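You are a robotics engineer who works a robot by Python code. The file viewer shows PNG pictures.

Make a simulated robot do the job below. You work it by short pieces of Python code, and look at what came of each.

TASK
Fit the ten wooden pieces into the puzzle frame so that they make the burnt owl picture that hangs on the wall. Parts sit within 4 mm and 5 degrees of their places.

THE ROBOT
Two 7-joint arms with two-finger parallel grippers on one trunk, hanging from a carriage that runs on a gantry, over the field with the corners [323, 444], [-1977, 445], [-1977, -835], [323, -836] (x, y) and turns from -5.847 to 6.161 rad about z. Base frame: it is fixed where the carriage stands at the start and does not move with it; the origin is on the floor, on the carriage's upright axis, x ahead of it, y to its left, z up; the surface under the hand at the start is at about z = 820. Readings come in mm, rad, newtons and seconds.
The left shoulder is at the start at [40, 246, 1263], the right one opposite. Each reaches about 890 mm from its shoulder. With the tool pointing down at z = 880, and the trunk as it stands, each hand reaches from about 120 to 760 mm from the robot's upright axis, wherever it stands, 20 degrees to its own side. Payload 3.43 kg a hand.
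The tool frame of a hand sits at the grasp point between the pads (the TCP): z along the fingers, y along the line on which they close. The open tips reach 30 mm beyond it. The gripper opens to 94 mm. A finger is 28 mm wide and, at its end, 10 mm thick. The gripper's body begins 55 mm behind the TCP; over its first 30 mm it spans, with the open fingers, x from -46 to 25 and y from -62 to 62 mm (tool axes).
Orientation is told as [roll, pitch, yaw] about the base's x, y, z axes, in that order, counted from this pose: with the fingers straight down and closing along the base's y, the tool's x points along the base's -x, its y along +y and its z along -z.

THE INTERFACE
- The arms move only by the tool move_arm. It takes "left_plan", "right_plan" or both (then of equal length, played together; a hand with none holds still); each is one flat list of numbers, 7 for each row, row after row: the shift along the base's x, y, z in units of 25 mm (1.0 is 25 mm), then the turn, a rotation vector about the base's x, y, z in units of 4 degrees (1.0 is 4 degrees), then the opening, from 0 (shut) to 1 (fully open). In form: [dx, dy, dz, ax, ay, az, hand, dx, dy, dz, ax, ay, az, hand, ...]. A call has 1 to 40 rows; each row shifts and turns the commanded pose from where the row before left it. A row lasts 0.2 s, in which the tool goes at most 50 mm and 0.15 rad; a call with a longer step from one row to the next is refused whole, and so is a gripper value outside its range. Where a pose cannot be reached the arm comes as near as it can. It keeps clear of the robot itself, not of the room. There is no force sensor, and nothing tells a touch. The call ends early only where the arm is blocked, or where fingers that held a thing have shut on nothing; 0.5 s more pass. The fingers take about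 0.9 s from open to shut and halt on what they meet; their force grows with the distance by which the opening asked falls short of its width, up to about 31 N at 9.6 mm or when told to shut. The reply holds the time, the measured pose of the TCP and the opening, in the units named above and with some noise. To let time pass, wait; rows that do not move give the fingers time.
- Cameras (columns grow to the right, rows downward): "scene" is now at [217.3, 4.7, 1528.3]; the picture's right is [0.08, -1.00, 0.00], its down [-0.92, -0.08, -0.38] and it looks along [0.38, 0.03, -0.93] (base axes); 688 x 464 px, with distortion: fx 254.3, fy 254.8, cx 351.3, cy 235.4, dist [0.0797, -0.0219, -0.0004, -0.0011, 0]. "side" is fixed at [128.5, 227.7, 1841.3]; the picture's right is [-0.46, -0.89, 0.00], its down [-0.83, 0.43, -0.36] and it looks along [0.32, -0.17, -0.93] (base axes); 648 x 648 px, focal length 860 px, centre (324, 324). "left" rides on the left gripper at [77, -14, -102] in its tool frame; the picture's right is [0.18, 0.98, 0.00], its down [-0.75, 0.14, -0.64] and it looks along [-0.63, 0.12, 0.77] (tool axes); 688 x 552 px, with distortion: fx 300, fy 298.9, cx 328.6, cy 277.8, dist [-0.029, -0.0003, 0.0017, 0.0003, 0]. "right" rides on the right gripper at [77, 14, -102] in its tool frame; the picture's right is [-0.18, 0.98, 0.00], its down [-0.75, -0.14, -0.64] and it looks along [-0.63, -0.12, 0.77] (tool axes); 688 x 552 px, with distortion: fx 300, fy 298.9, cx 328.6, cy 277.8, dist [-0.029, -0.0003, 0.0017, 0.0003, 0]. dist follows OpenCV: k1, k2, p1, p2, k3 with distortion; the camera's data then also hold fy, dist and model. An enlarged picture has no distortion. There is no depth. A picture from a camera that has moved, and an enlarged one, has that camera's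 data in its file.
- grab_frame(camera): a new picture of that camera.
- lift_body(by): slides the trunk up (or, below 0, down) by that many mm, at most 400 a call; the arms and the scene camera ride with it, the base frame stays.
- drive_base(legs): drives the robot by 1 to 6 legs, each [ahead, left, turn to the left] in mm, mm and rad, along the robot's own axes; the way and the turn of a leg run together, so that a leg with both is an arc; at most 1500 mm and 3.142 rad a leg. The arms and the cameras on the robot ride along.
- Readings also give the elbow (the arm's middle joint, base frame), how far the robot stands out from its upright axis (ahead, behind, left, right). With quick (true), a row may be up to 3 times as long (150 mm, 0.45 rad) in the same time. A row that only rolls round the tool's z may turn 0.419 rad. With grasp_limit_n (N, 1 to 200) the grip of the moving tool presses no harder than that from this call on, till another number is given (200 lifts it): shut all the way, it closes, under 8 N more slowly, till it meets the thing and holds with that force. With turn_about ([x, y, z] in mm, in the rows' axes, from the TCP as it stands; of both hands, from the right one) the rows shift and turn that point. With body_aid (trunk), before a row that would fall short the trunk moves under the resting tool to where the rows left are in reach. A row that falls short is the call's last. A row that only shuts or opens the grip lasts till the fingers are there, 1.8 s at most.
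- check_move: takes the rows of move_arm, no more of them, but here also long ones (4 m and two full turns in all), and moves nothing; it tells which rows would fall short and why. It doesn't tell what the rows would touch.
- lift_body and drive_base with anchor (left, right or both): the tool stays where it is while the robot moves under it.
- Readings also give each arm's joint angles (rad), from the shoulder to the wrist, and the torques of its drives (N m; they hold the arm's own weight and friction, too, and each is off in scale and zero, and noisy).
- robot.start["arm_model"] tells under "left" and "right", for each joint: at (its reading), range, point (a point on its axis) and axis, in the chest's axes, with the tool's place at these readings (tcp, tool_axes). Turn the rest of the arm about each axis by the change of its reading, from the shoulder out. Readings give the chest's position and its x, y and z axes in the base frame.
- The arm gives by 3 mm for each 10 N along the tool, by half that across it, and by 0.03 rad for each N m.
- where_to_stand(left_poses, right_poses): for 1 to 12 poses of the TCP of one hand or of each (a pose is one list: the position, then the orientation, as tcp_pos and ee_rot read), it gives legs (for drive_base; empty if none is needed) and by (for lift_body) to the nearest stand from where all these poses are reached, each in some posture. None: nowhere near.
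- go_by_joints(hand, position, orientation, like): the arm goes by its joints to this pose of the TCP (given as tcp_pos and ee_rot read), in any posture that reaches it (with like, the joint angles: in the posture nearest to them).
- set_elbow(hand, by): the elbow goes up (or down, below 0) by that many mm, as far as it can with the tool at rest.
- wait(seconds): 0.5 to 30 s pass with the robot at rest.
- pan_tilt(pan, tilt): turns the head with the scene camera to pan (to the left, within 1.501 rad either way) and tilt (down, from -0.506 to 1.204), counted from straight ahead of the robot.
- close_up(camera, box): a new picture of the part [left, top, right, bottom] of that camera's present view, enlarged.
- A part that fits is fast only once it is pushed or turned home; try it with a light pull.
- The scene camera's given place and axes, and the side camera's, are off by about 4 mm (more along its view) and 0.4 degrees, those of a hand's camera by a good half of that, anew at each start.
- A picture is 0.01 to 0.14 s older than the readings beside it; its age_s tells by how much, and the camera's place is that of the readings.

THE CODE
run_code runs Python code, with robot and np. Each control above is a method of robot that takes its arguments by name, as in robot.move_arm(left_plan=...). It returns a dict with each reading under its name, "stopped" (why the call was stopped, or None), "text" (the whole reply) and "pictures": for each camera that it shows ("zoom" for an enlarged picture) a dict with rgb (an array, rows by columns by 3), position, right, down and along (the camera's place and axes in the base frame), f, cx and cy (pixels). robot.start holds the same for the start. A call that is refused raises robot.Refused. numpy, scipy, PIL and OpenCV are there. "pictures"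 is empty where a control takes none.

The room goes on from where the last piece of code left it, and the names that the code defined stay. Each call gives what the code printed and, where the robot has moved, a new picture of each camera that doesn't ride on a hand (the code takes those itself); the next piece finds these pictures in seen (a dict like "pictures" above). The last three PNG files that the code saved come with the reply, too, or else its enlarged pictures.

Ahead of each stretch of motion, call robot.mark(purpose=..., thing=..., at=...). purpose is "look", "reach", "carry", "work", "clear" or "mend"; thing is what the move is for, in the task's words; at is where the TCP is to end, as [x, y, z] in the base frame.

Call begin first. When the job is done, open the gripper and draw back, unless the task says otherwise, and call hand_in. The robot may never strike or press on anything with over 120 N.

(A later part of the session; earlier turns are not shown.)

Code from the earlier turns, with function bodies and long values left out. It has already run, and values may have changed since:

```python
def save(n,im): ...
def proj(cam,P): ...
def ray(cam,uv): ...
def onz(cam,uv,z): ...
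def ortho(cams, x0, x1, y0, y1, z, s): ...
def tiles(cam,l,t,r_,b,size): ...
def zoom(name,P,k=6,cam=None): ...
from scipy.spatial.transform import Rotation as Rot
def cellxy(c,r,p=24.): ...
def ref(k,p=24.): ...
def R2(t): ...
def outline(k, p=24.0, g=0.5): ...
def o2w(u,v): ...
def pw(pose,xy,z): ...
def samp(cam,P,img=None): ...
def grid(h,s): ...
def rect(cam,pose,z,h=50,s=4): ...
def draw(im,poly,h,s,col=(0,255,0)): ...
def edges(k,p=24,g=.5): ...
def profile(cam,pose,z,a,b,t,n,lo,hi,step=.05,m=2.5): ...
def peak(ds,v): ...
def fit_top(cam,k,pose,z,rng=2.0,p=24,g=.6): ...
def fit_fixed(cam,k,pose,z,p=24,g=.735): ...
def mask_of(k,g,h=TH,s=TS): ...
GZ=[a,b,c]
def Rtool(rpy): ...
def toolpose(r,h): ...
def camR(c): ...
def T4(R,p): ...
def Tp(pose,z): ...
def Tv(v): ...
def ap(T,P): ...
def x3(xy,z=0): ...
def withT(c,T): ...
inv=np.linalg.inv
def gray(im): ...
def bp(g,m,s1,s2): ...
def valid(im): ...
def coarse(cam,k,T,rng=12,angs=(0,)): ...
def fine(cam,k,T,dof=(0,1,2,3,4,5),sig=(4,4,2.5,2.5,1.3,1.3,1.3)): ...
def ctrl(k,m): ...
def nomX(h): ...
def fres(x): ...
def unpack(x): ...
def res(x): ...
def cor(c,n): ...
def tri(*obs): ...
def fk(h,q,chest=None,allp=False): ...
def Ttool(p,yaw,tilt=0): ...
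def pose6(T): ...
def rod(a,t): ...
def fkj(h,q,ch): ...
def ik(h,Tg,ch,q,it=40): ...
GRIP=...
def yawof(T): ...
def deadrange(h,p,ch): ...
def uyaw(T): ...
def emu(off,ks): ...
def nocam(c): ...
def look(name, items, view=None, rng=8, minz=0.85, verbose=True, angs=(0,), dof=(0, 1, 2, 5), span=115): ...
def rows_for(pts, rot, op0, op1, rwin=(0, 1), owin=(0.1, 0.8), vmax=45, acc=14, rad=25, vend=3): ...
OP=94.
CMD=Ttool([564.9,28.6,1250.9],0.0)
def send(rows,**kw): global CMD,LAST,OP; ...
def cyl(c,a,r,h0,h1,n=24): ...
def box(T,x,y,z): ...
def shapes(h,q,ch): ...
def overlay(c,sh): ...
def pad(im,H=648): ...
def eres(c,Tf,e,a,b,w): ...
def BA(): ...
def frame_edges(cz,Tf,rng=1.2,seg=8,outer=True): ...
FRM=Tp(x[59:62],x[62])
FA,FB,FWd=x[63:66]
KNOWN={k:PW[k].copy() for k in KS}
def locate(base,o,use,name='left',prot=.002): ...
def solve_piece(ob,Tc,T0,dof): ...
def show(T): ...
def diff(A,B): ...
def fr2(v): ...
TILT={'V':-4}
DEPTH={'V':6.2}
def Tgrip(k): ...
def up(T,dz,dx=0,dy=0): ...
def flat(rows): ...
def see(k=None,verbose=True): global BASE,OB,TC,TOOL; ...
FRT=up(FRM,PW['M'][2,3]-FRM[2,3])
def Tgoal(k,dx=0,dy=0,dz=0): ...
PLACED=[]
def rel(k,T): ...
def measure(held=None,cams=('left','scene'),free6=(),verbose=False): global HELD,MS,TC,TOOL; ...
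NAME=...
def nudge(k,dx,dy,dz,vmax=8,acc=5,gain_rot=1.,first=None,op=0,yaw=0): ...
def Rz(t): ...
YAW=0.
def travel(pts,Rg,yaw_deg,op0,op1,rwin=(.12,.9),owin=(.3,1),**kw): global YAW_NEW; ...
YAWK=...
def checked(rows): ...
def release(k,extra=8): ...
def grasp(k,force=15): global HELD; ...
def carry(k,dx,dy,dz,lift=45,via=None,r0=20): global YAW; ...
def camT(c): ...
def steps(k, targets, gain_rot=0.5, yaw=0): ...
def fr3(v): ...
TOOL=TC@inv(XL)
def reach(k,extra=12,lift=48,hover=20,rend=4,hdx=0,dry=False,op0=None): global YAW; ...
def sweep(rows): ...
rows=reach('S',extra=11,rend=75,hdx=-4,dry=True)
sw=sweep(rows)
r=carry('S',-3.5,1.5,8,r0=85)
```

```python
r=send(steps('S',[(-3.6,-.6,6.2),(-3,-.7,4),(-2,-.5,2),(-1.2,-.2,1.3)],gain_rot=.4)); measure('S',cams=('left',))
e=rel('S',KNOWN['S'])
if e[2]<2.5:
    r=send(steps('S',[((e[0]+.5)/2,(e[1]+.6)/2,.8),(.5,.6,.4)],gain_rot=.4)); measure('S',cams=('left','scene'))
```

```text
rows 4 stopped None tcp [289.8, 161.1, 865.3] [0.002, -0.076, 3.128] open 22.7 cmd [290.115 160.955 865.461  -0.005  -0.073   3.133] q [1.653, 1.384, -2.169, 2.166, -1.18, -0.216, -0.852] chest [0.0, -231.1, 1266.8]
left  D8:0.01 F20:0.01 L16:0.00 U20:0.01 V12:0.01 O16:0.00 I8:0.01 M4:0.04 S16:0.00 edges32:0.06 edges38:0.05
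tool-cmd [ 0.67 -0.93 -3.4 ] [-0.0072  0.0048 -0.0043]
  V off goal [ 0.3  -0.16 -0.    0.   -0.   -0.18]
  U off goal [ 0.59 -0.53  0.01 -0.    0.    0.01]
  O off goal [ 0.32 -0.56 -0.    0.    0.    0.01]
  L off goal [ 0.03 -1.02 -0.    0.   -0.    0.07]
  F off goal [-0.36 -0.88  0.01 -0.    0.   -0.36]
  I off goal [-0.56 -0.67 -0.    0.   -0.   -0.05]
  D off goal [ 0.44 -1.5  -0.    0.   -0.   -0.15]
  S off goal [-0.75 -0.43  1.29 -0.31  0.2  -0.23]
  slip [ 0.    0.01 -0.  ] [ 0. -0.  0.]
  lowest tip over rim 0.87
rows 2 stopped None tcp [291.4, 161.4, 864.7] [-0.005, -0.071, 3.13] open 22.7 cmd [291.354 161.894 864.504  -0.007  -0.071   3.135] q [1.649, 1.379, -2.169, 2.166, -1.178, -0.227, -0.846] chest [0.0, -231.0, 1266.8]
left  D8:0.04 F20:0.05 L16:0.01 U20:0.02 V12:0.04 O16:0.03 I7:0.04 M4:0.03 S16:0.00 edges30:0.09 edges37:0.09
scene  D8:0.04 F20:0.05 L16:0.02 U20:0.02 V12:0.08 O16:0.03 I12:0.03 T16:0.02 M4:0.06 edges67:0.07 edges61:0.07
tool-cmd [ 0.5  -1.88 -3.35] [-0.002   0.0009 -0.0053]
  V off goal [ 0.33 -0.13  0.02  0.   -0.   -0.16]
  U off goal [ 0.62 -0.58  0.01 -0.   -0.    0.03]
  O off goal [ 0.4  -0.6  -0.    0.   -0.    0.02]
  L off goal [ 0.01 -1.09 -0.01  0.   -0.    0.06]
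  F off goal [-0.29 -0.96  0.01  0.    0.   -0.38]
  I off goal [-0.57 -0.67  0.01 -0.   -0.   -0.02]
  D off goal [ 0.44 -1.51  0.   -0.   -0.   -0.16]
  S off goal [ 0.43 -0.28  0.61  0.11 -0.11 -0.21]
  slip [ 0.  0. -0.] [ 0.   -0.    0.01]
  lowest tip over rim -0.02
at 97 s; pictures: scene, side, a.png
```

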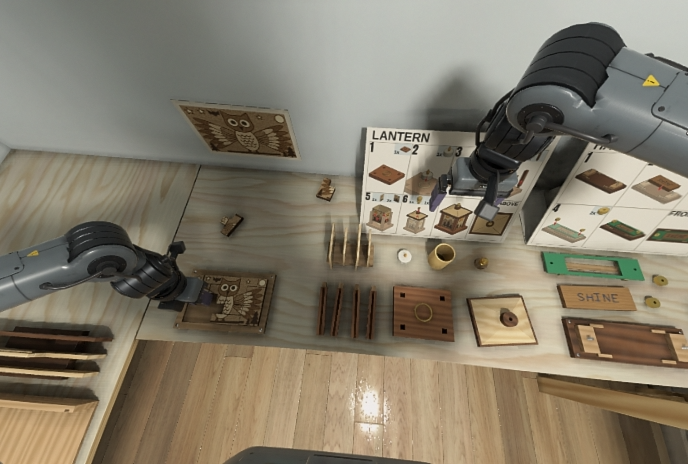

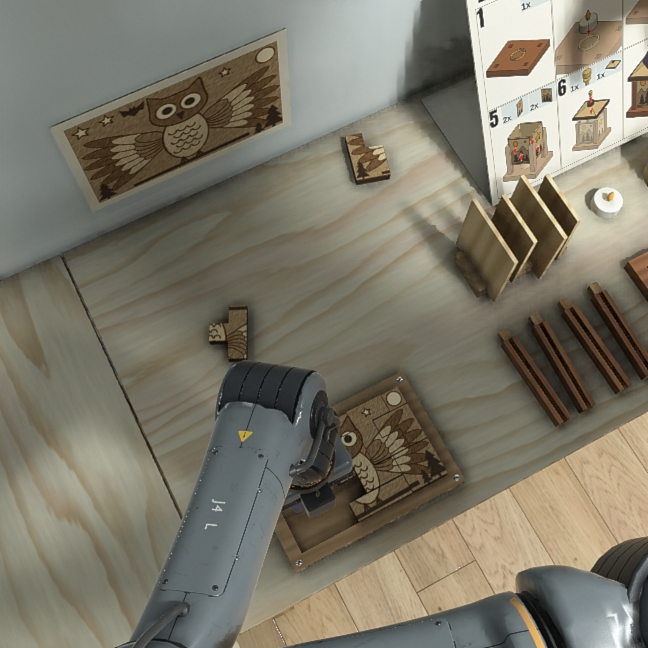

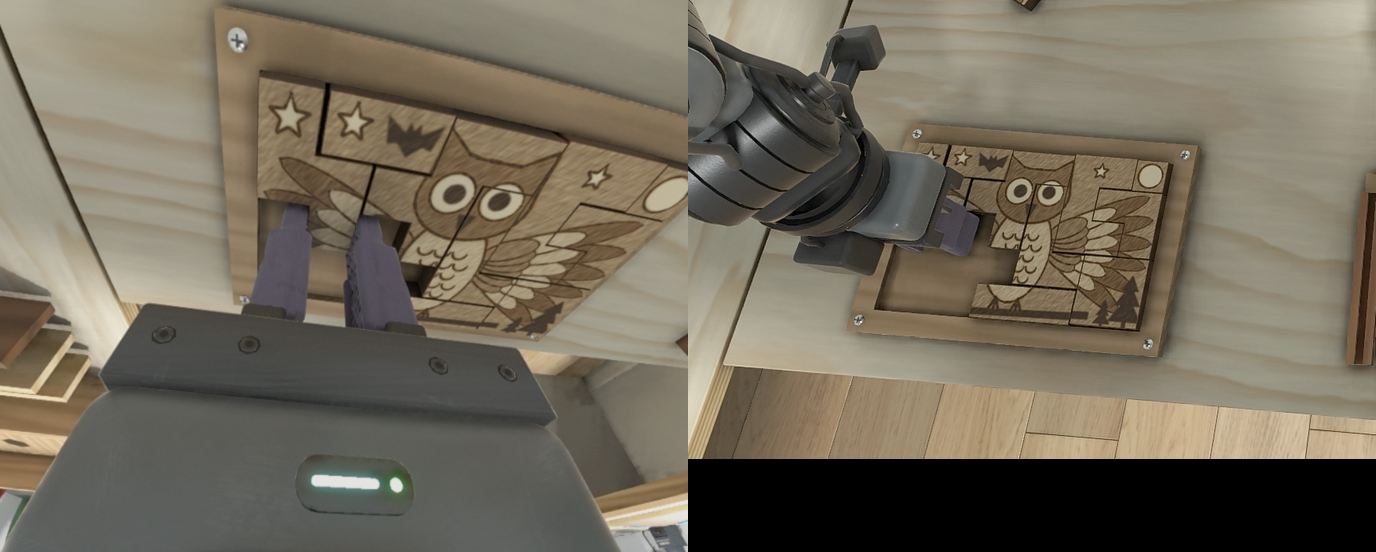

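```python
r=send(steps('S',[(.5,.65,.45)],gain_rot=0)); measure('S',cams=('left',))
e=rel('S',KNOWN['S'])
print('finger front edge in frame',ap(inv(FRT)@TOOL,[[13.8,sy*17,zz] for sy in(-1,1) for zz in (30,21)]).round(2))
```

```text
rows 1 stopped None tcp [290.7, 162.6, 864.1] [-0.004, -0.071, 3.13] open 22.7 cmd [291.429 162.821 864.345  -0.007  -0.071   3.135] q [1.649, 1.384, -2.169, 2.164, -1.176, -0.227, -0.853] chest [0.0, -231.2, 1266.8]
left  D8:0.01 F20:0.01 L16:0.00 U20:0.02 V12:0.00 O16:0.00 I8:0.00 M3:0.04 S16:0.00 edges28:0.05 edges38:0.05
tool-cmd [ 0.19 -1.78 -3.41] [-0.0042  0.0004 -0.0056]
  V off goal [ 0.3  -0.12 -0.    0.   -0.   -0.15]
  U off goal [ 0.58 -0.48  0.01 -0.    0.    0.04]
  O off goal [ 0.32 -0.55  0.   -0.   -0.    0.03]
  L off goal [-0.02 -0.97  0.   -0.    0.    0.09]
  F off goal [-0.41 -0.8   0.01 -0.    0.   -0.34]
  I off goal [-0.59 -0.66 -0.    0.   -0.   -0.03]
  D off goal [ 0.4  -1.42 -0.    0.   -0.   -0.12]
  S off goal [ 0.21  0.69  0.38 -0.01 -0.13 -0.23]
  slip [0.   0.01 0.  ] [0.   0.   0.01]
  lowest tip over rim -0.19
finger front edge in frame [[ 9.45 77.74 -9.41]
 [10.09 77.7  -0.43]
 [ 9.03 43.74 -9.5 ]
 [ 9.67 43.71 -0.52]]
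at 98 s; pictures: scene, side, a.png
```

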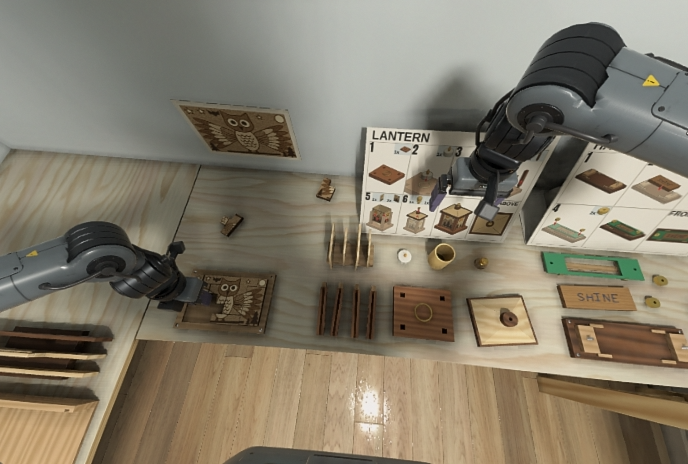

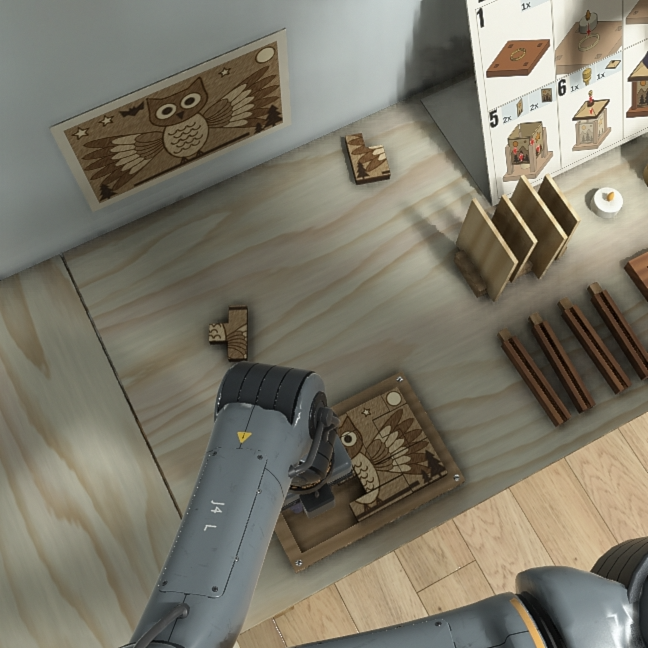

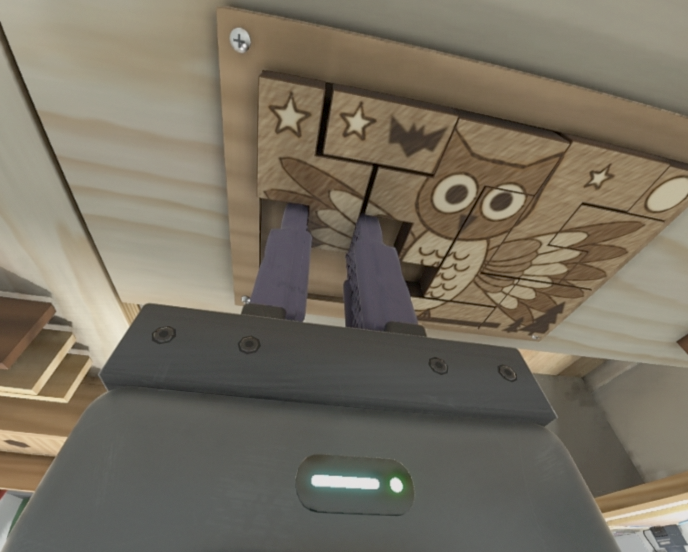

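```python
robot.mark(purpose='work',thing='zigzag and head pieces, snug against the far rim of the puzzle frame',at=[295,163,864])
o_=29.5/94
r=send([np.r_[np.zeros(6),o_],np.r_[1.8/25,0,0,0,0,0,o_],np.r_[1.5/25,0,0,0,0,0,o_]]); PLACED.append('S')
measure(None,cams=('left','scene'))
print('finger front edge in frame',ap(inv(FRT)@TOOL,[[13.8,sy*20,21] for sy in(-1,1)]).round(2))
```

```text
rows 3 stopped None tcp [293.5, 163.4, 863.4] [-0.004, -0.074, 3.129] open 29.3 cmd [294.729 162.821 864.345  -0.007  -0.071   3.135] q [1.648, 1.377, -2.166, 2.154, -1.176, -0.22, -0.855] chest [-0.2, -231.0, 1266.8]
left  S16:0.01 D8:0.06 F20:0.06 L16:0.02 U20:0.04 V12:0.03 O16:0.04 I7:0.05 M4:0.05 edges27:0.16 edges42:0.07
scene  D8:0.05 F20:0.07 L16:0.01 U20:0.04 V12:0.03 O16:0.03 I12:0.03 T16:0.02 M4:0.06 edges67:0.07 edges65:0.08
tool-cmd [-0.19 -0.97 -3.49] [-0.0039  0.0022 -0.0056]
  V off goal [ 0.32 -0.13 -0.    0.   -0.   -0.18]
  U off goal [ 0.58 -0.58  0.    0.   -0.01  0.01]
  O off goal [ 0.43 -0.6   0.01  0.   -0.01 -0.  ]
  L off goal [ 0.04 -1.08 -0.01  0.   -0.    0.07]
  F off goal [-0.04 -0.86  0.01  0.    0.   -0.55]
  I off goal [-0.54 -0.67  0.02 -0.   -0.   -0.01]
  D off goal [ 0.57 -1.44  0.01 -0.   -0.   -0.01]
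  S off goal [ 0.59 -0.19  0.    0.   -0.    0.65]
finger front edge in frame [[13.   81.53 -0.53]
 [12.51 41.53 -0.64]]
at 100 s; pictures: scene, side, a.png
```

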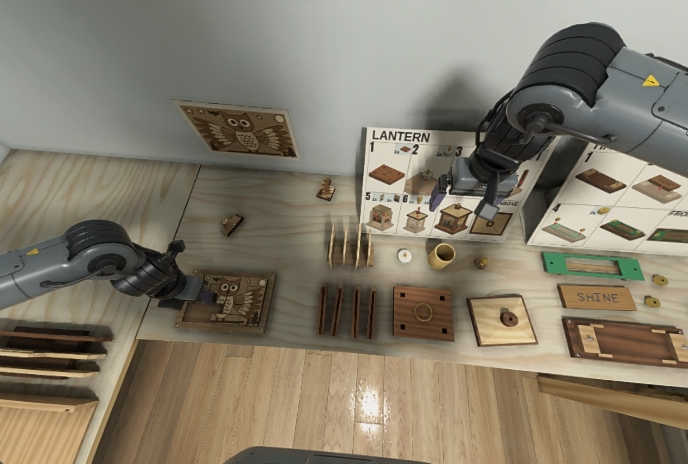

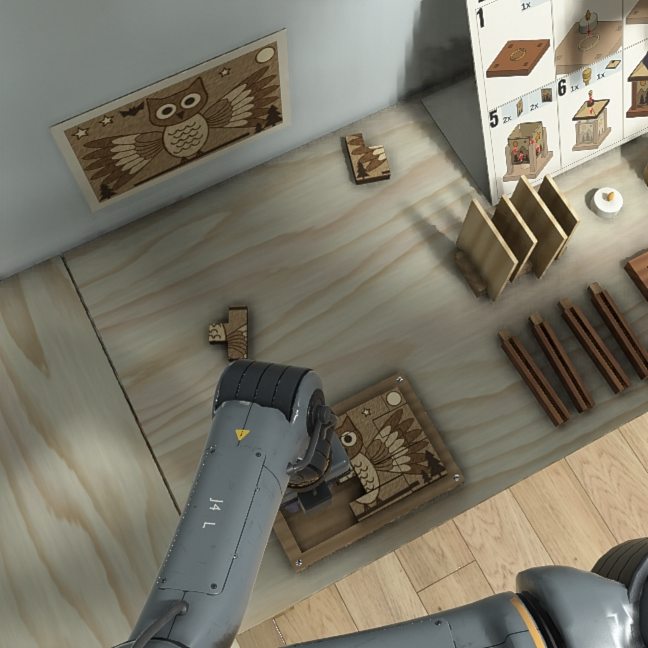

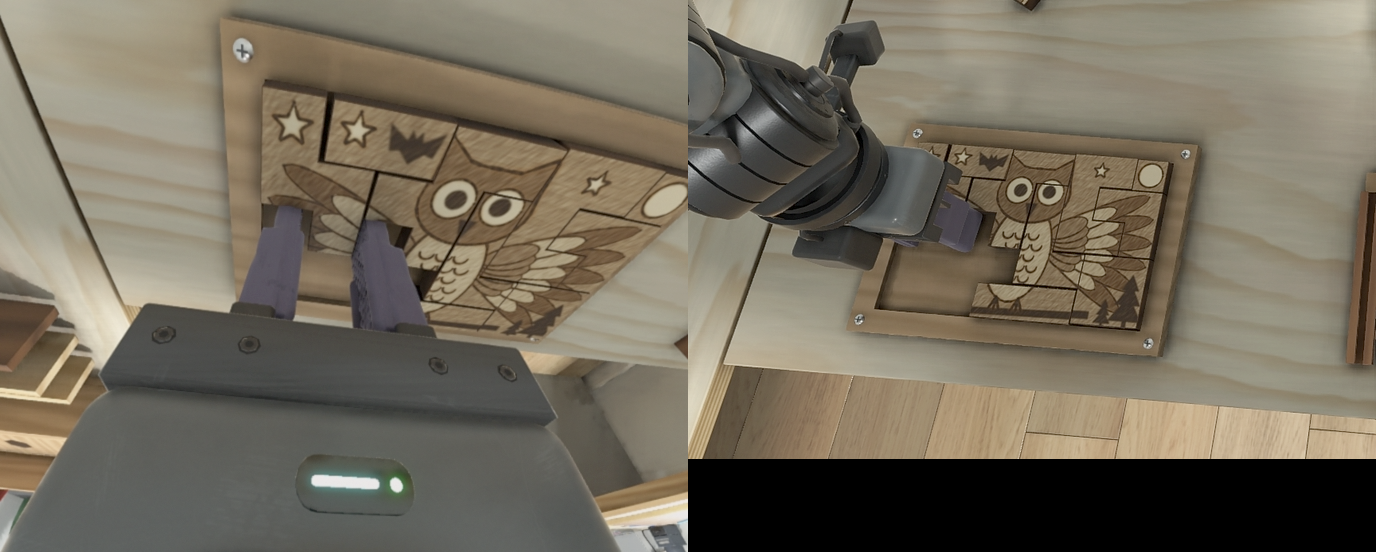

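```python
r=send([np.r_[-1.8/25,.2/25,0,0,0,0,o_],np.r_[-.4/25,1.2/25,0,0,0,0,o_],np.r_[0,1.0/25,0,0,0,0,o_]])
measure(None,cams=('left','scene'))
print('finger inner faces in frame',ap(inv(FRT)@TOOL,[[13.8,sy*14.65,21] for sy in(-1,1)]).round(2))
```

```text
rows 3 stopped None tcp [292.5, 165.2, 863.7] [-0.001, -0.072, 3.129] open 29.4 cmd [292.529 165.221 864.345  -0.007  -0.071   3.135] q [1.648, 1.388, -2.166, 2.155, -1.176, -0.222, -0.866] chest [-0.1, -231.2, 1266.8]
left  S16:0.01 D8:0.03 F20:0.05 L16:0.01 U20:0.03 V12:0.03 O16:0.04 I7:0.05 M3:0.02 edges24:0.11 edges41:0.06
scene  D8:0.04 F20:0.06 L16:0.02 U20:0.04 V12:0.04 O16:0.04 I12:0.02 T16:0.02 M4:0.08 edges64:0.07 edges69:0.07
tool-cmd [ 0.77 -1.47 -3.41] [-0.0048  0.0003 -0.0063]
  V off goal [ 0.31 -0.12  0.    0.   -0.   -0.19]
  U off goal [ 0.58 -0.55 -0.01  0.   -0.01  0.01]
  O off goal [ 0.42 -0.58  0.01  0.   -0.    0.  ]
  L off goal [ 0.03 -1.06 -0.01  0.   -0.    0.07]
  F off goal [-0.07 -0.83  0.    0.    0.   -0.56]
  I off goal [-0.55 -0.65  0.01 -0.   -0.   -0.  ]
  D off goal [ 0.56 -1.42  0.01 -0.   -0.   -0.01]
  S off goal [ 0.3   0.54 -0.    0.   -0.   -0.5 ]
finger inner faces in frame [[11.75 78.04 -0.45]
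 [11.37 48.74 -0.51]]
at 101 s; pictures: scene, side, a.png
```

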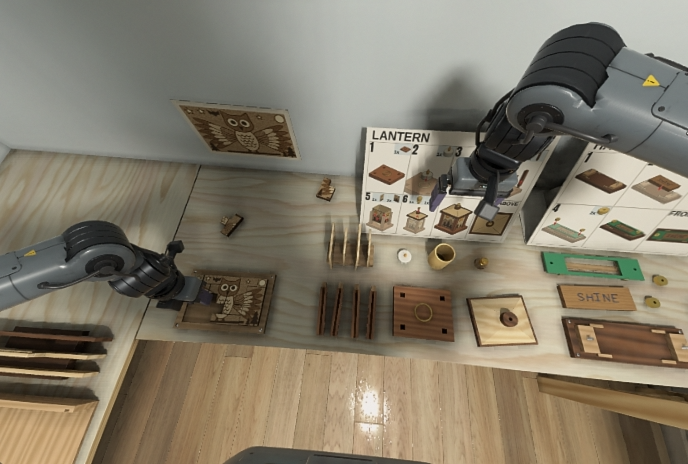

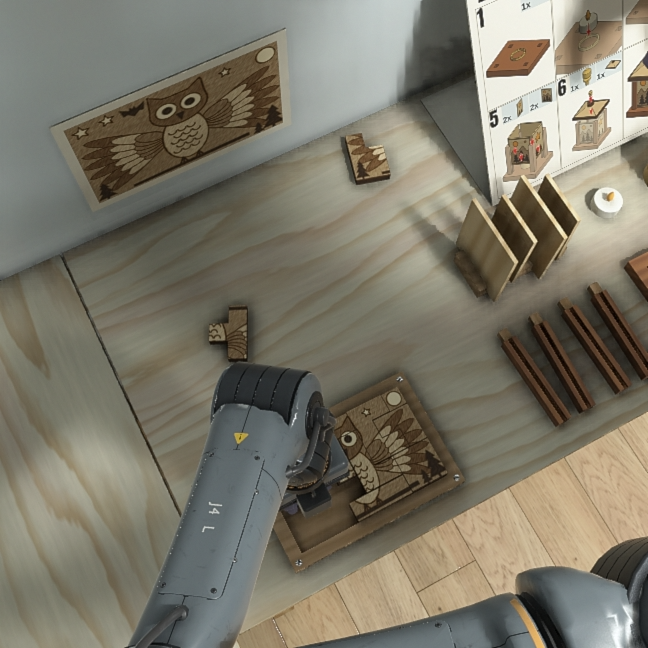

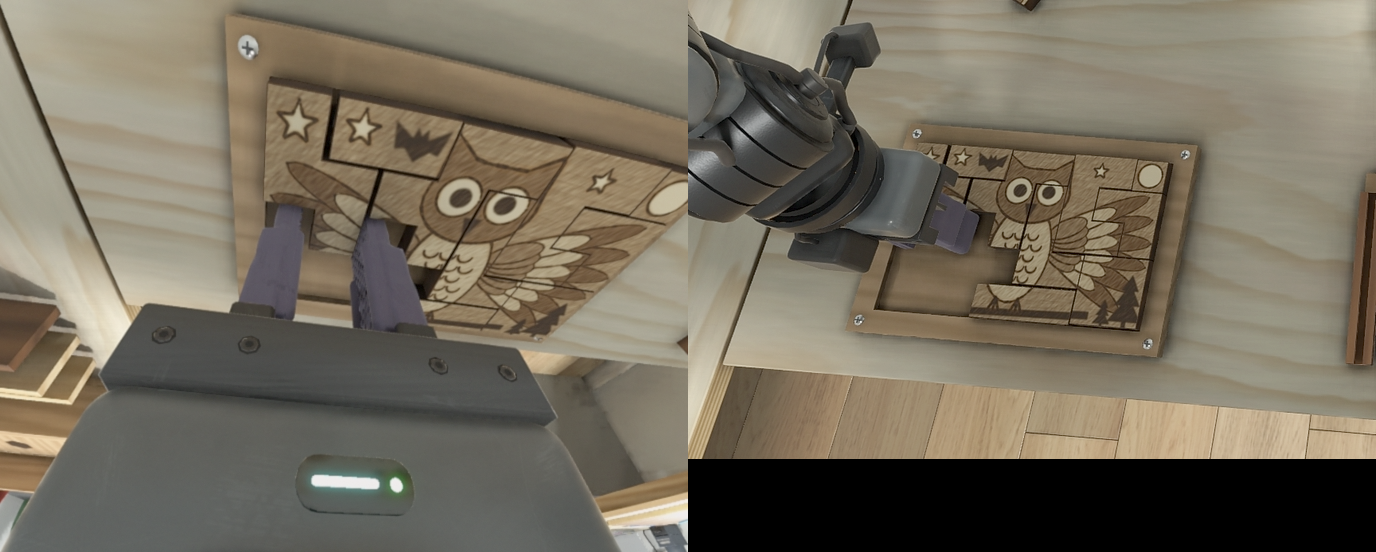

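```python
k='P'; GRIP['P']=(.5,3.35,'y',47.2); DEPTH['P']=6.5
Tg=KNOWN[k]@Tgrip(k); pre=np.array([-.8,-1.8,1.]); d=Tg[:3,3]+[-2,0,20]-CMD[:3,3]-pre
pts=[[-2,0,48],[d[0],d[1],d[2]+18],d]; L=np.linalg.norm(np.diff(np.array([[0,0,0]]+[list(p) for p in pts]),axis=0),axis=1).sum()
rows=[np.r_[pre/25,0,0,0,o_]]+travel(pts,Tg[:3,:3],YAWK[k][0],OP,59,rwin=(30/L,1-30/L),owin=(42/L,1),rad=18,acc=11)
checked(rows); sw=sweep(rows); print(len(rows),sw[:,4].max(),sw[:,5].min())
q,P=ik('left',Tg,LAST['chest position'],[1.55,.1,-2.2,.7,-1.03,.4,2.0]); print(q.round(2))
for n,Ls in shapes('left',q,LAST['chest position']).items(): A=np.vstack(Ls); print(n,A.min(0).round(),A.max(0).round())
assert sw[:,4].max()<708 and min(np.vstack(v)[:,1].min() for v in shapes('left',q,LAST['chest position']).values())>-207
robot.mark(purpose='reach',thing=NAME[k],at=[float(v) for v in Tg[:3,3].round()])
r=send(rows); YAW=YAW_NEW; print(r['stands out']); see('P'); measure(None,cams=('scene',)); save('b.png',BASE['rgb'])
```

```text
26 699.0 -172.0
[ 1.43 -0.16 -2.4   0.36 -1.06  0.66  2.06]
j5 [ 558. -214. 1046.] [ 677.  -95. 1167.]
j6 [ 592. -179. 1007.] [ 710.  -61. 1083.]
j7 [ 611. -160.  965.] [691. -80. 990.]
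body [ 614. -172.  915.] [688. -68. 965.]
bump [ 670. -152.  930.] [ 701. -107.  965.]
cam [ 541. -133.  945.] [590. -87. 980.]
Traceback (most recent call last):
  File "code64", line 9, in <module>
    assert sw[:,4].max()<708 and min(np.vstack(v)[:,1].min() for v in shapes('left',q,LAST['chest position']).values())>-207
           ^^^^^^^^^^^^^^^^^^^^^^^^^^^^^^^^^^^^^^^^^^^^^^^^^^^^^^^^^^^^^^^^^^^^^^^^^^^^^^^^^^^^^^^^^^^^^^^^^^^^^^^^^^^^^^^^^
AssertionError
at 101 s; pictures: scene, side
```

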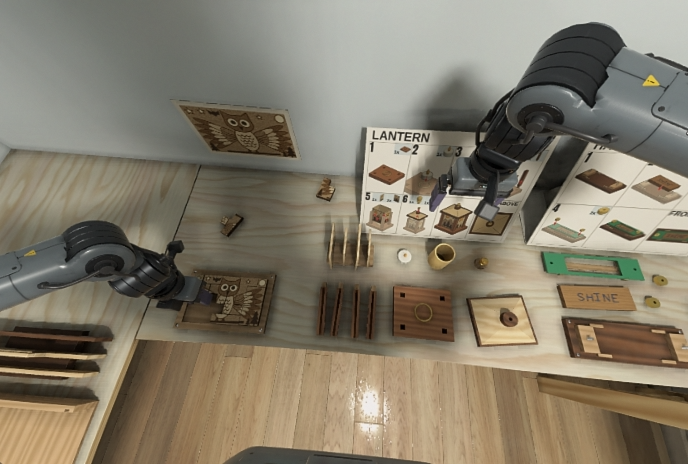

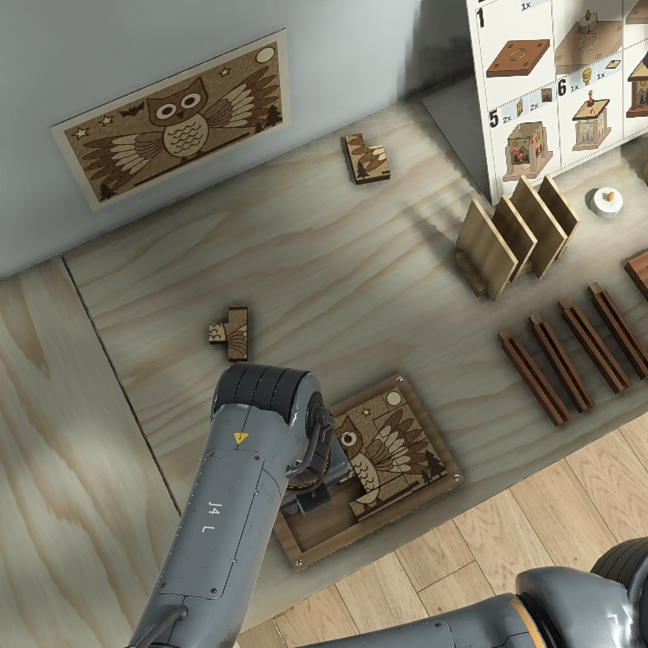

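```python
cs=withT(MS['scene']['base'],MS['scene']['T'])
zb=zoom('scene',[620,-232,1010],3,cs); czb=withT(zb,MS['scene']['T']); save('a.png',zb['rgb'])
print(tri((cs,(363.5,126)),(cor(GZ[2],'scene'),(371/1.5,200/1.5))),onz(cs,(360.5,233),818))
TILT['P']=-4; DEPTH['P']=6.3
Tg=KNOWN['P']@Tgrip('P')
for q0 in ([1.55,.1,-2.2,.7,-1.03,.4,2.0],[1.45,.1,-1.9,.7,-1.3,.2,2.3],[1.6,0,-2.5,.7,-.8,.5,1.8]):
    q,P=ik('left',Tg,LAST['chest position'],q0); A=np.vstack([np.vstack(v) for v in shapes('left',q,LAST['chest position']).values()])
    print(q.round(2),A[A[:,1].argmin()].round(),A[A[:,0].argmax()].round())
```

```text
(array([ 652.7, -226.4, 1098.2]), np.float64(0.6)) [[ 517.87160604 -239.53333934  818.        ]]
[ 1.49 -0.   -2.17  0.66 -1.04  0.37  2.1 ] [ 603. -195. 1113.] [ 695. -123. 1045.]
[ 1.44 -0.   -2.02  0.57 -1.14  0.26  1.97] [ 621. -191. 1116.] [ 696. -115. 1045.]
[ 1.52 -0.01 -2.28  0.72 -0.96  0.44  2.2 ] [ 595. -195. 1102.] [ 695. -129. 1046.]
at 101 s; pictures: a.png
```

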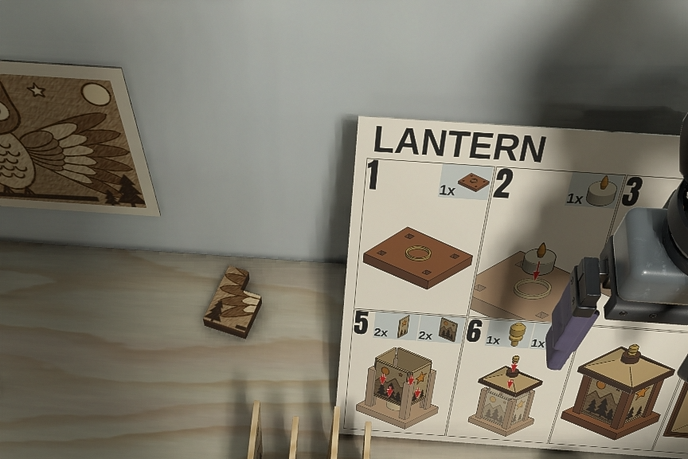

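```python
k='P'; d=Tg[:3,3]+[-2,0,20]-CMD[:3,3]-pre
pts=[[-2,0,48],[d[0],d[1],d[2]+18],d]; L=np.linalg.norm(np.diff(np.array([[0,0,0]]+[list(p) for p in pts]),axis=0),axis=1).sum()
rows=[np.r_[pre/25,0,0,0,o_]]+travel(pts,Tg[:3,:3],YAWK[k][0],OP,59,rwin=(30/L,1-30/L),owin=(42/L,1),rad=18,acc=11)
checked(rows); sw=sweep(rows); assert sw[:,4].max()<708
robot.mark(purpose='reach',thing=NAME[k],at=[float(v) for v in Tg[:3,3].round()])
r=send(rows); YAW=YAW_NEW; print(r['stands out']); see('P'); measure(None,cams=('scene',)); save('b.png',BASE['rgb'])
```

```text
rows 26 stopped None tcp [647.2, -117.0, 874.3] [0.002, -0.067, -0.275] open 58.7 cmd [ 647.015 -119.262  875.147    0.      -0.07    -0.276] q [1.421, 0.038, -1.798, 0.579, -1.253, 0.091, 1.873] chest [0.0, -231.1, 1267.0]
[693.0, 94.0, 310.0, 503.0]
left P cc 0.95 0.991 [ 653.99 -117.77  831.21] -15.79 20
locate d [-0.5854  1.0619  0.6213 -0.0002 -0.0002  0.0001] rms mm 0.001
tool-cmd [ 1.38  0.45 -2.11] [ 0.0012  0.0036 -0.0027]
P [ 655.15 -118.5   831.52] deg [  0.    0.  -15.8] moved [-0.  0.  0.]
scene  S16:0.01 D8:0.01 F20:0.01 L16:0.01 U20:0.01 V12:0.01 O16:0.01 I12:0.01 M4:0.06 edges75:0.05 edges76:0.04
  V off goal [ 0.35 -0.12 -0.   -0.    0.   -0.15]
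  U off goal [ 0.73 -0.6  -0.    0.    0.    0.01]
  O off goal [ 0.56 -0.62 -0.   -0.    0.    0.01]
  L off goal [ 0.09 -1.11  0.    0.    0.    0.06]
  F off goal [ 0.06 -0.9   0.    0.    0.   -0.58]
  I off goal [-0.48 -0.64 -0.   -0.    0.   -0.  ]
  D off goal [ 0.56 -1.42 -0.   -0.    0.   -0.02]
  S off goal [ 0.33  0.54 -0.   -0.    0.   -0.73]
at 106 s; pictures: scene, side, a.png, b.png
```

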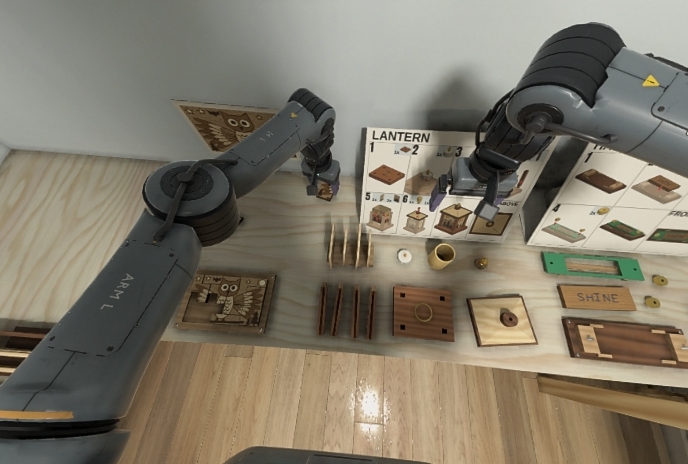

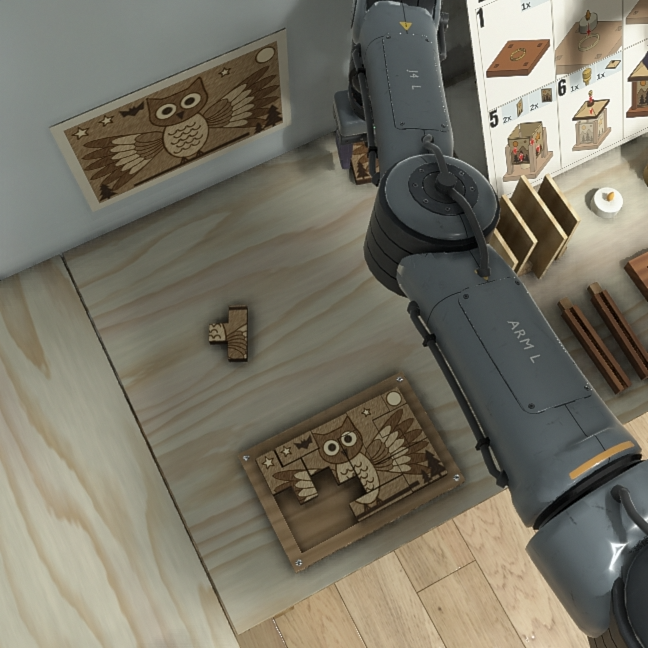

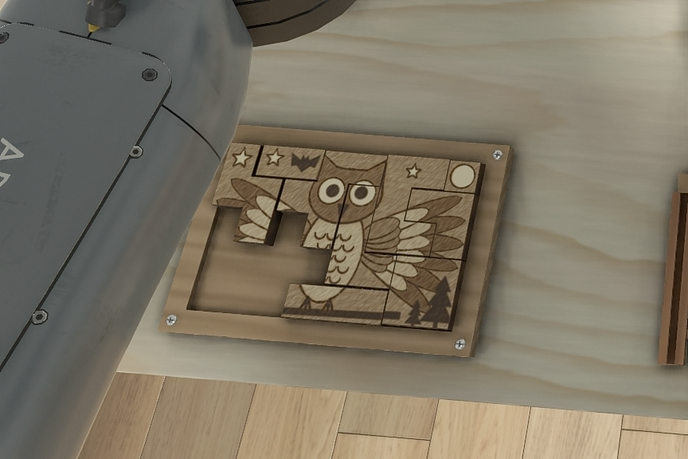

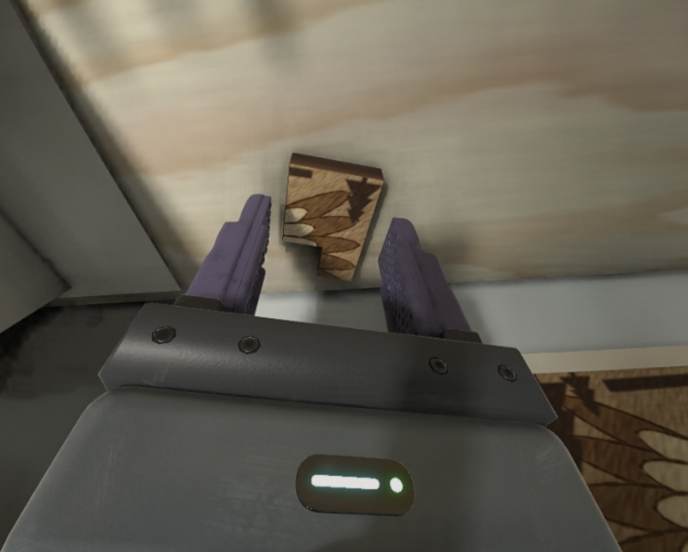

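```python
grasp('P')
assert abs(LAST['left_opening']-47)<2.5
OFF=np.array([.5,.3,-3.3])
r=carry('P',-3,4,8); measure('P',cams=('left','scene'))
```

```text
descend [  0.62  -0.45 -17.89] [-0.07 -0.2   0.16]
rows 4 stopped None tcp [647.6, -118.5, 856.9] [0.003, -0.074, -0.278] open 46.8 cmd [ 647.639 -119.714  857.253   -0.      -0.072   -0.274] q [1.389, 0.017, -1.812, 0.534, -1.218, 0.089, 1.857] chest [0.0, -231.1, 1267.0]
locate d [-1.3366 -0.5543 -0.8385  0.0001  0.0009 -0.0017] rms mm 0.009
tool-cmd [ 1.19  0.4  -3.25] [ 0.0033 -0.0041 -0.0021]
P [ 655.15 -118.5   831.52] deg [  0.     0.   -15.83] moved [ 0. -0.  0.]
grip err [-0.16 -0.11 -1.14] [ 0.24 -0.31  0.01]
rows 16 stopped None tcp [256.4, 176.6, 872.9] [0.011, -0.073, -0.007] open 46.7 cmd [255.85  175.833 873.265   0.004  -0.075  -0.   ] q [1.29, 1.628, -1.833, 2.318, -1.084, -0.394, 2.155] chest [-0.1, -231.0, 1266.6]
left  L16:0.03 U20:0.04 V12:0.05 O12:0.05 I12:0.03 M4:0.06 P20:0.00 edges27:0.05 edges8:0.09
scene  S16:0.01 D8:0.01 F20:0.01 L16:0.02 U20:0.03 V12:0.03 O16:0.04 I12:0.03 T16:0.02 M4:0.04 edges56:0.10 edges62:0.07
tool-cmd [ 1.25 -1.04 -3.84] [ 0.0053  0.001  -0.0072]
  V off goal [ 0.32 -0.15  0.   -0.   -0.   -0.22]
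  U off goal [ 0.57 -0.62  0.01 -0.01 -0.01 -0.02]
  O off goal [ 0.46 -0.68 -0.01 -0.01 -0.01 -0.05]
  L off goal [ 0.07 -1.13  0.01 -0.   -0.    0.05]
  F off goal [ 0.03 -0.91  0.    0.   -0.   -0.57]
  I off goal [-0.53 -0.75  0.03 -0.   -0.   -0.04]
  D off goal [ 0.58 -1.42 -0.   -0.   -0.   -0.04]
  S off goal [ 0.33  0.55 -0.    0.   -0.   -0.72]
  P off goal [-2.21  2.74  7.37  0.3   0.06 -0.44]
  slip [-0.03  0.    0.1 ] [0.   0.   0.02]
  lowest tip over rim 8.05
at 112 s; pictures: scene, side, a.png
```

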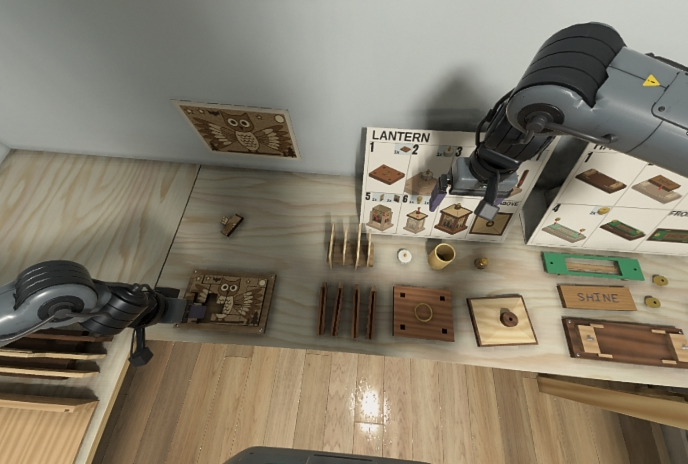

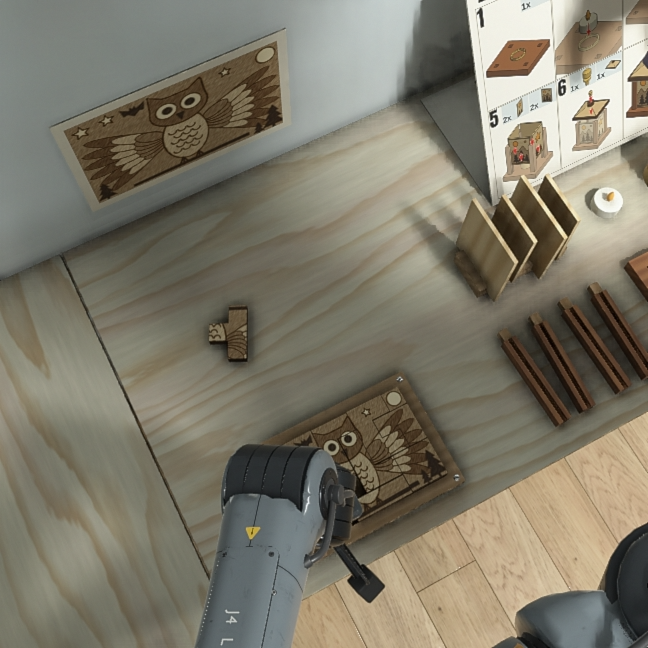

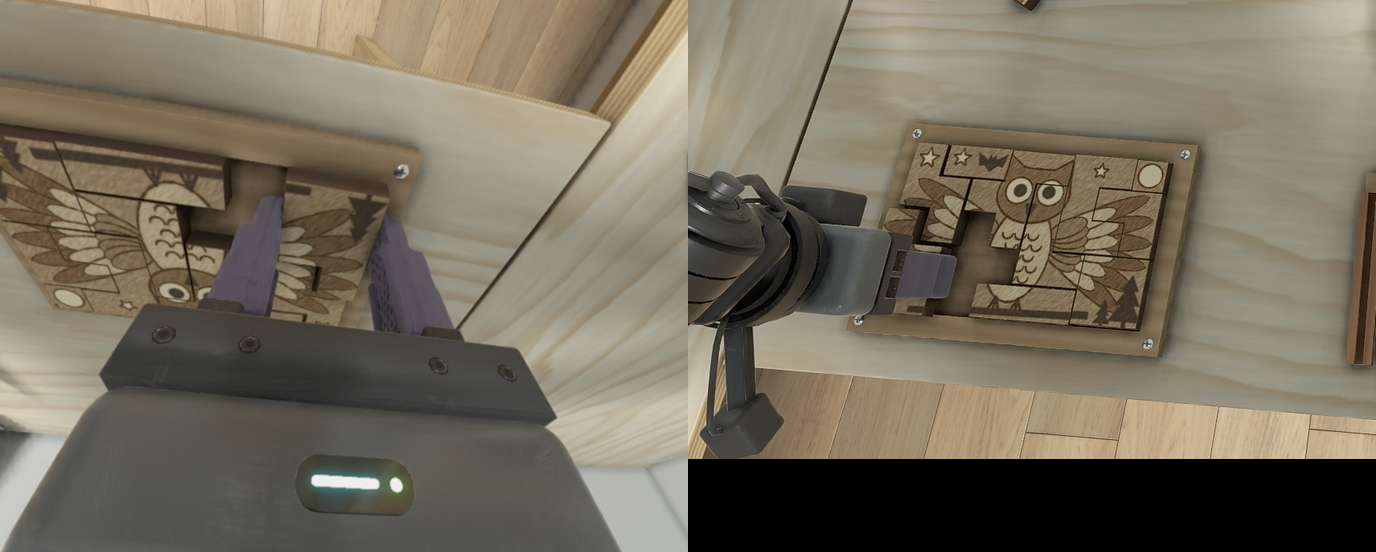

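```python
def margins(k,T=None):
    T=KNOWN[k] if T is None else T
    P=ap(inv(FRT)@T,x3(outline(k,24,.3),-14))
    print(k,'rim margins near/far/right/left',np.round([P[:,0].min()+FA,FA-P[:,0].max(),P[:,1].min()+96.4,96.4-P[:,1].max()],2),'bottom over rim',(P[:,2].min()+FRT[2,3]-FRM[2,3]).round(2))
    return P[:,0].min()+FA,96.4-P[:,1].max()
r=send(steps('P',[(-1.3,1.7,6.9),(-.5,.7,6.5),(-.05,.15,6.2)],gain_rot=.8)); measure('P',cams=('left','scene')); m=margins('P')
```

```text
rows 3 stopped None tcp [260.2, 173.3, 870.9] [0.001, -0.075, 0.003] open 46.7 cmd [258.01  173.301 872.103  -0.     -0.076   0.006] q [1.286, 1.62, -1.831, 2.311, -1.077, -0.389, 2.166] chest [0.0, -231.1, 1266.6]
left  L16:0.02 U20:0.02 V12:0.04 O12:0.04 I12:0.02 M4:0.04 P20:0.00 edges29:0.05 edges7:0.08
scene  S16:0.01 D8:0.01 F20:0.01 L16:0.02 U20:0.01 V12:0.04 O16:0.03 I12:0.04 T16:0.01 M4:0.04 edges60:0.09 edges66:0.07
tool-cmd [ 1.8  -0.89 -4.03] [-0.0001  0.0007 -0.0041]
  V off goal [ 0.32 -0.16  0.01 -0.   -0.   -0.2 ]
  U off goal [ 0.67 -0.63 -0.01 -0.01 -0.01  0.01]
  O off goal [ 0.45 -0.69 -0.01 -0.01 -0.   -0.01]
  L off goal [ 0.06 -1.12 -0.01 -0.   -0.    0.06]
  F off goal [ 0.04 -0.91  0.    0.   -0.   -0.57]
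  I off goal [-0.55 -0.76  0.03 -0.01 -0.   -0.03]
  D off goal [ 0.56 -1.43 -0.   -0.   -0.   -0.05]
  S off goal [ 0.35  0.44 -0.    0.   -0.   -0.5 ]
  P off goal [ 0.49  0.2   6.   -0.25 -0.    0.09]
  slip [ 0.  0. -0.] [-0. -0. -0.]
  lowest tip over rim 6.95
P rim margins near/far/right/left [  1.18  48.23 144.79   0.5 ] bottom over rim 1.23
at 113 s; pictures: scene, side, a.png
```

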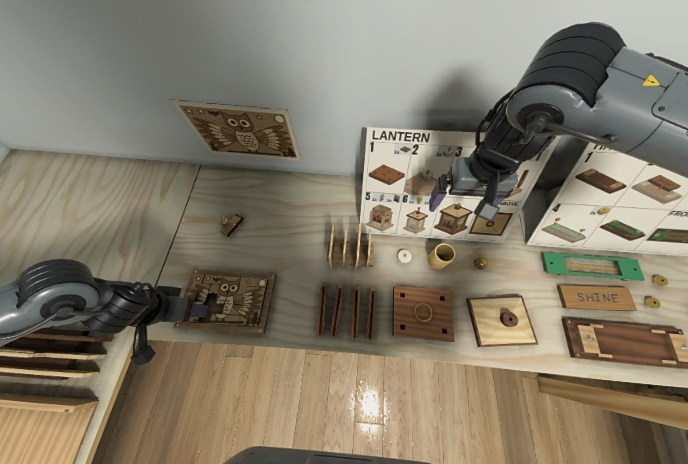

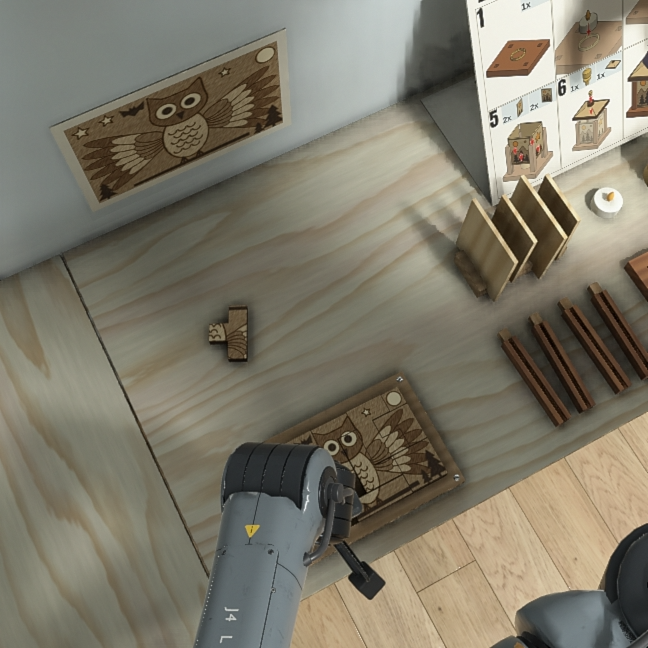

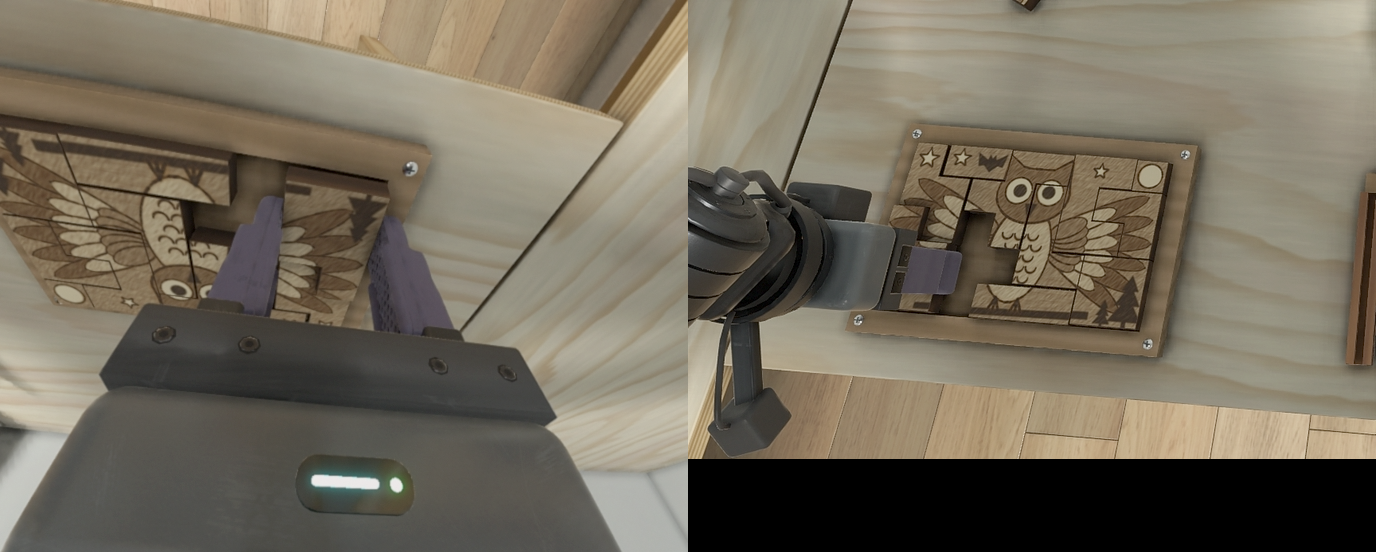

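```python
r=send(steps('P',[(.4,.15,4.5),(.3,.15,2.8),(.2,.45,1.1)],gain_rot=0)); measure('P',cams=('left','scene')); m=margins('P')
```

```text
rows 3 stopped None tcp [258.5, 171.4, 867.3] [0.001, -0.075, 0.003] open 46.7 cmd [257.719 173.555 867.203  -0.     -0.076   0.006] q [1.278, 1.614, -1.84, 2.306, -1.059, -0.398, 2.159] chest [0.0, -231.1, 1266.6]
left  L16:0.02 U20:0.02 V12:0.04 O12:0.04 I12:0.02 M4:0.04 P20:0.00 edges26:0.03 edges8:0.03
scene  S16:0.01 D8:0.01 F20:0.01 L16:0.02 U20:0.01 V12:0.04 O16:0.04 I12:0.03 T16:0.01 M4:0.04 edges64:0.08 edges68:0.07
tool-cmd [ 1.19 -1.67 -3.51] [ 0.0001  0.0008 -0.0044]
  V off goal [ 0.33 -0.14  0.    0.   -0.   -0.19]
  U off goal [ 0.68 -0.61 -0.01 -0.01 -0.    0.02]
  O off goal [ 0.45 -0.68 -0.01 -0.01 -0.    0.  ]
  L off goal [ 0.07 -1.11 -0.   -0.   -0.    0.06]
  F off goal [ 0.02 -0.9   0.    0.   -0.   -0.57]
  I off goal [-0.54 -0.73  0.02 -0.01 -0.   -0.03]
  D off goal [ 0.57 -1.42 -0.   -0.   -0.   -0.05]
  S off goal [ 0.39 -0.05 -0.    0.   -0.    0.4 ]
  P off goal [-0.4  -0.33  1.61 -0.24  0.    0.08]
  slip [-0.   -0.    0.01] [-0.  0. -0.]
  lowest tip over rim 2.56
P rim margins near/far/right/left [  0.29  49.12 144.27   1.03] bottom over rim -3.16
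at 114 s; pictures: scene, side, a.png
```

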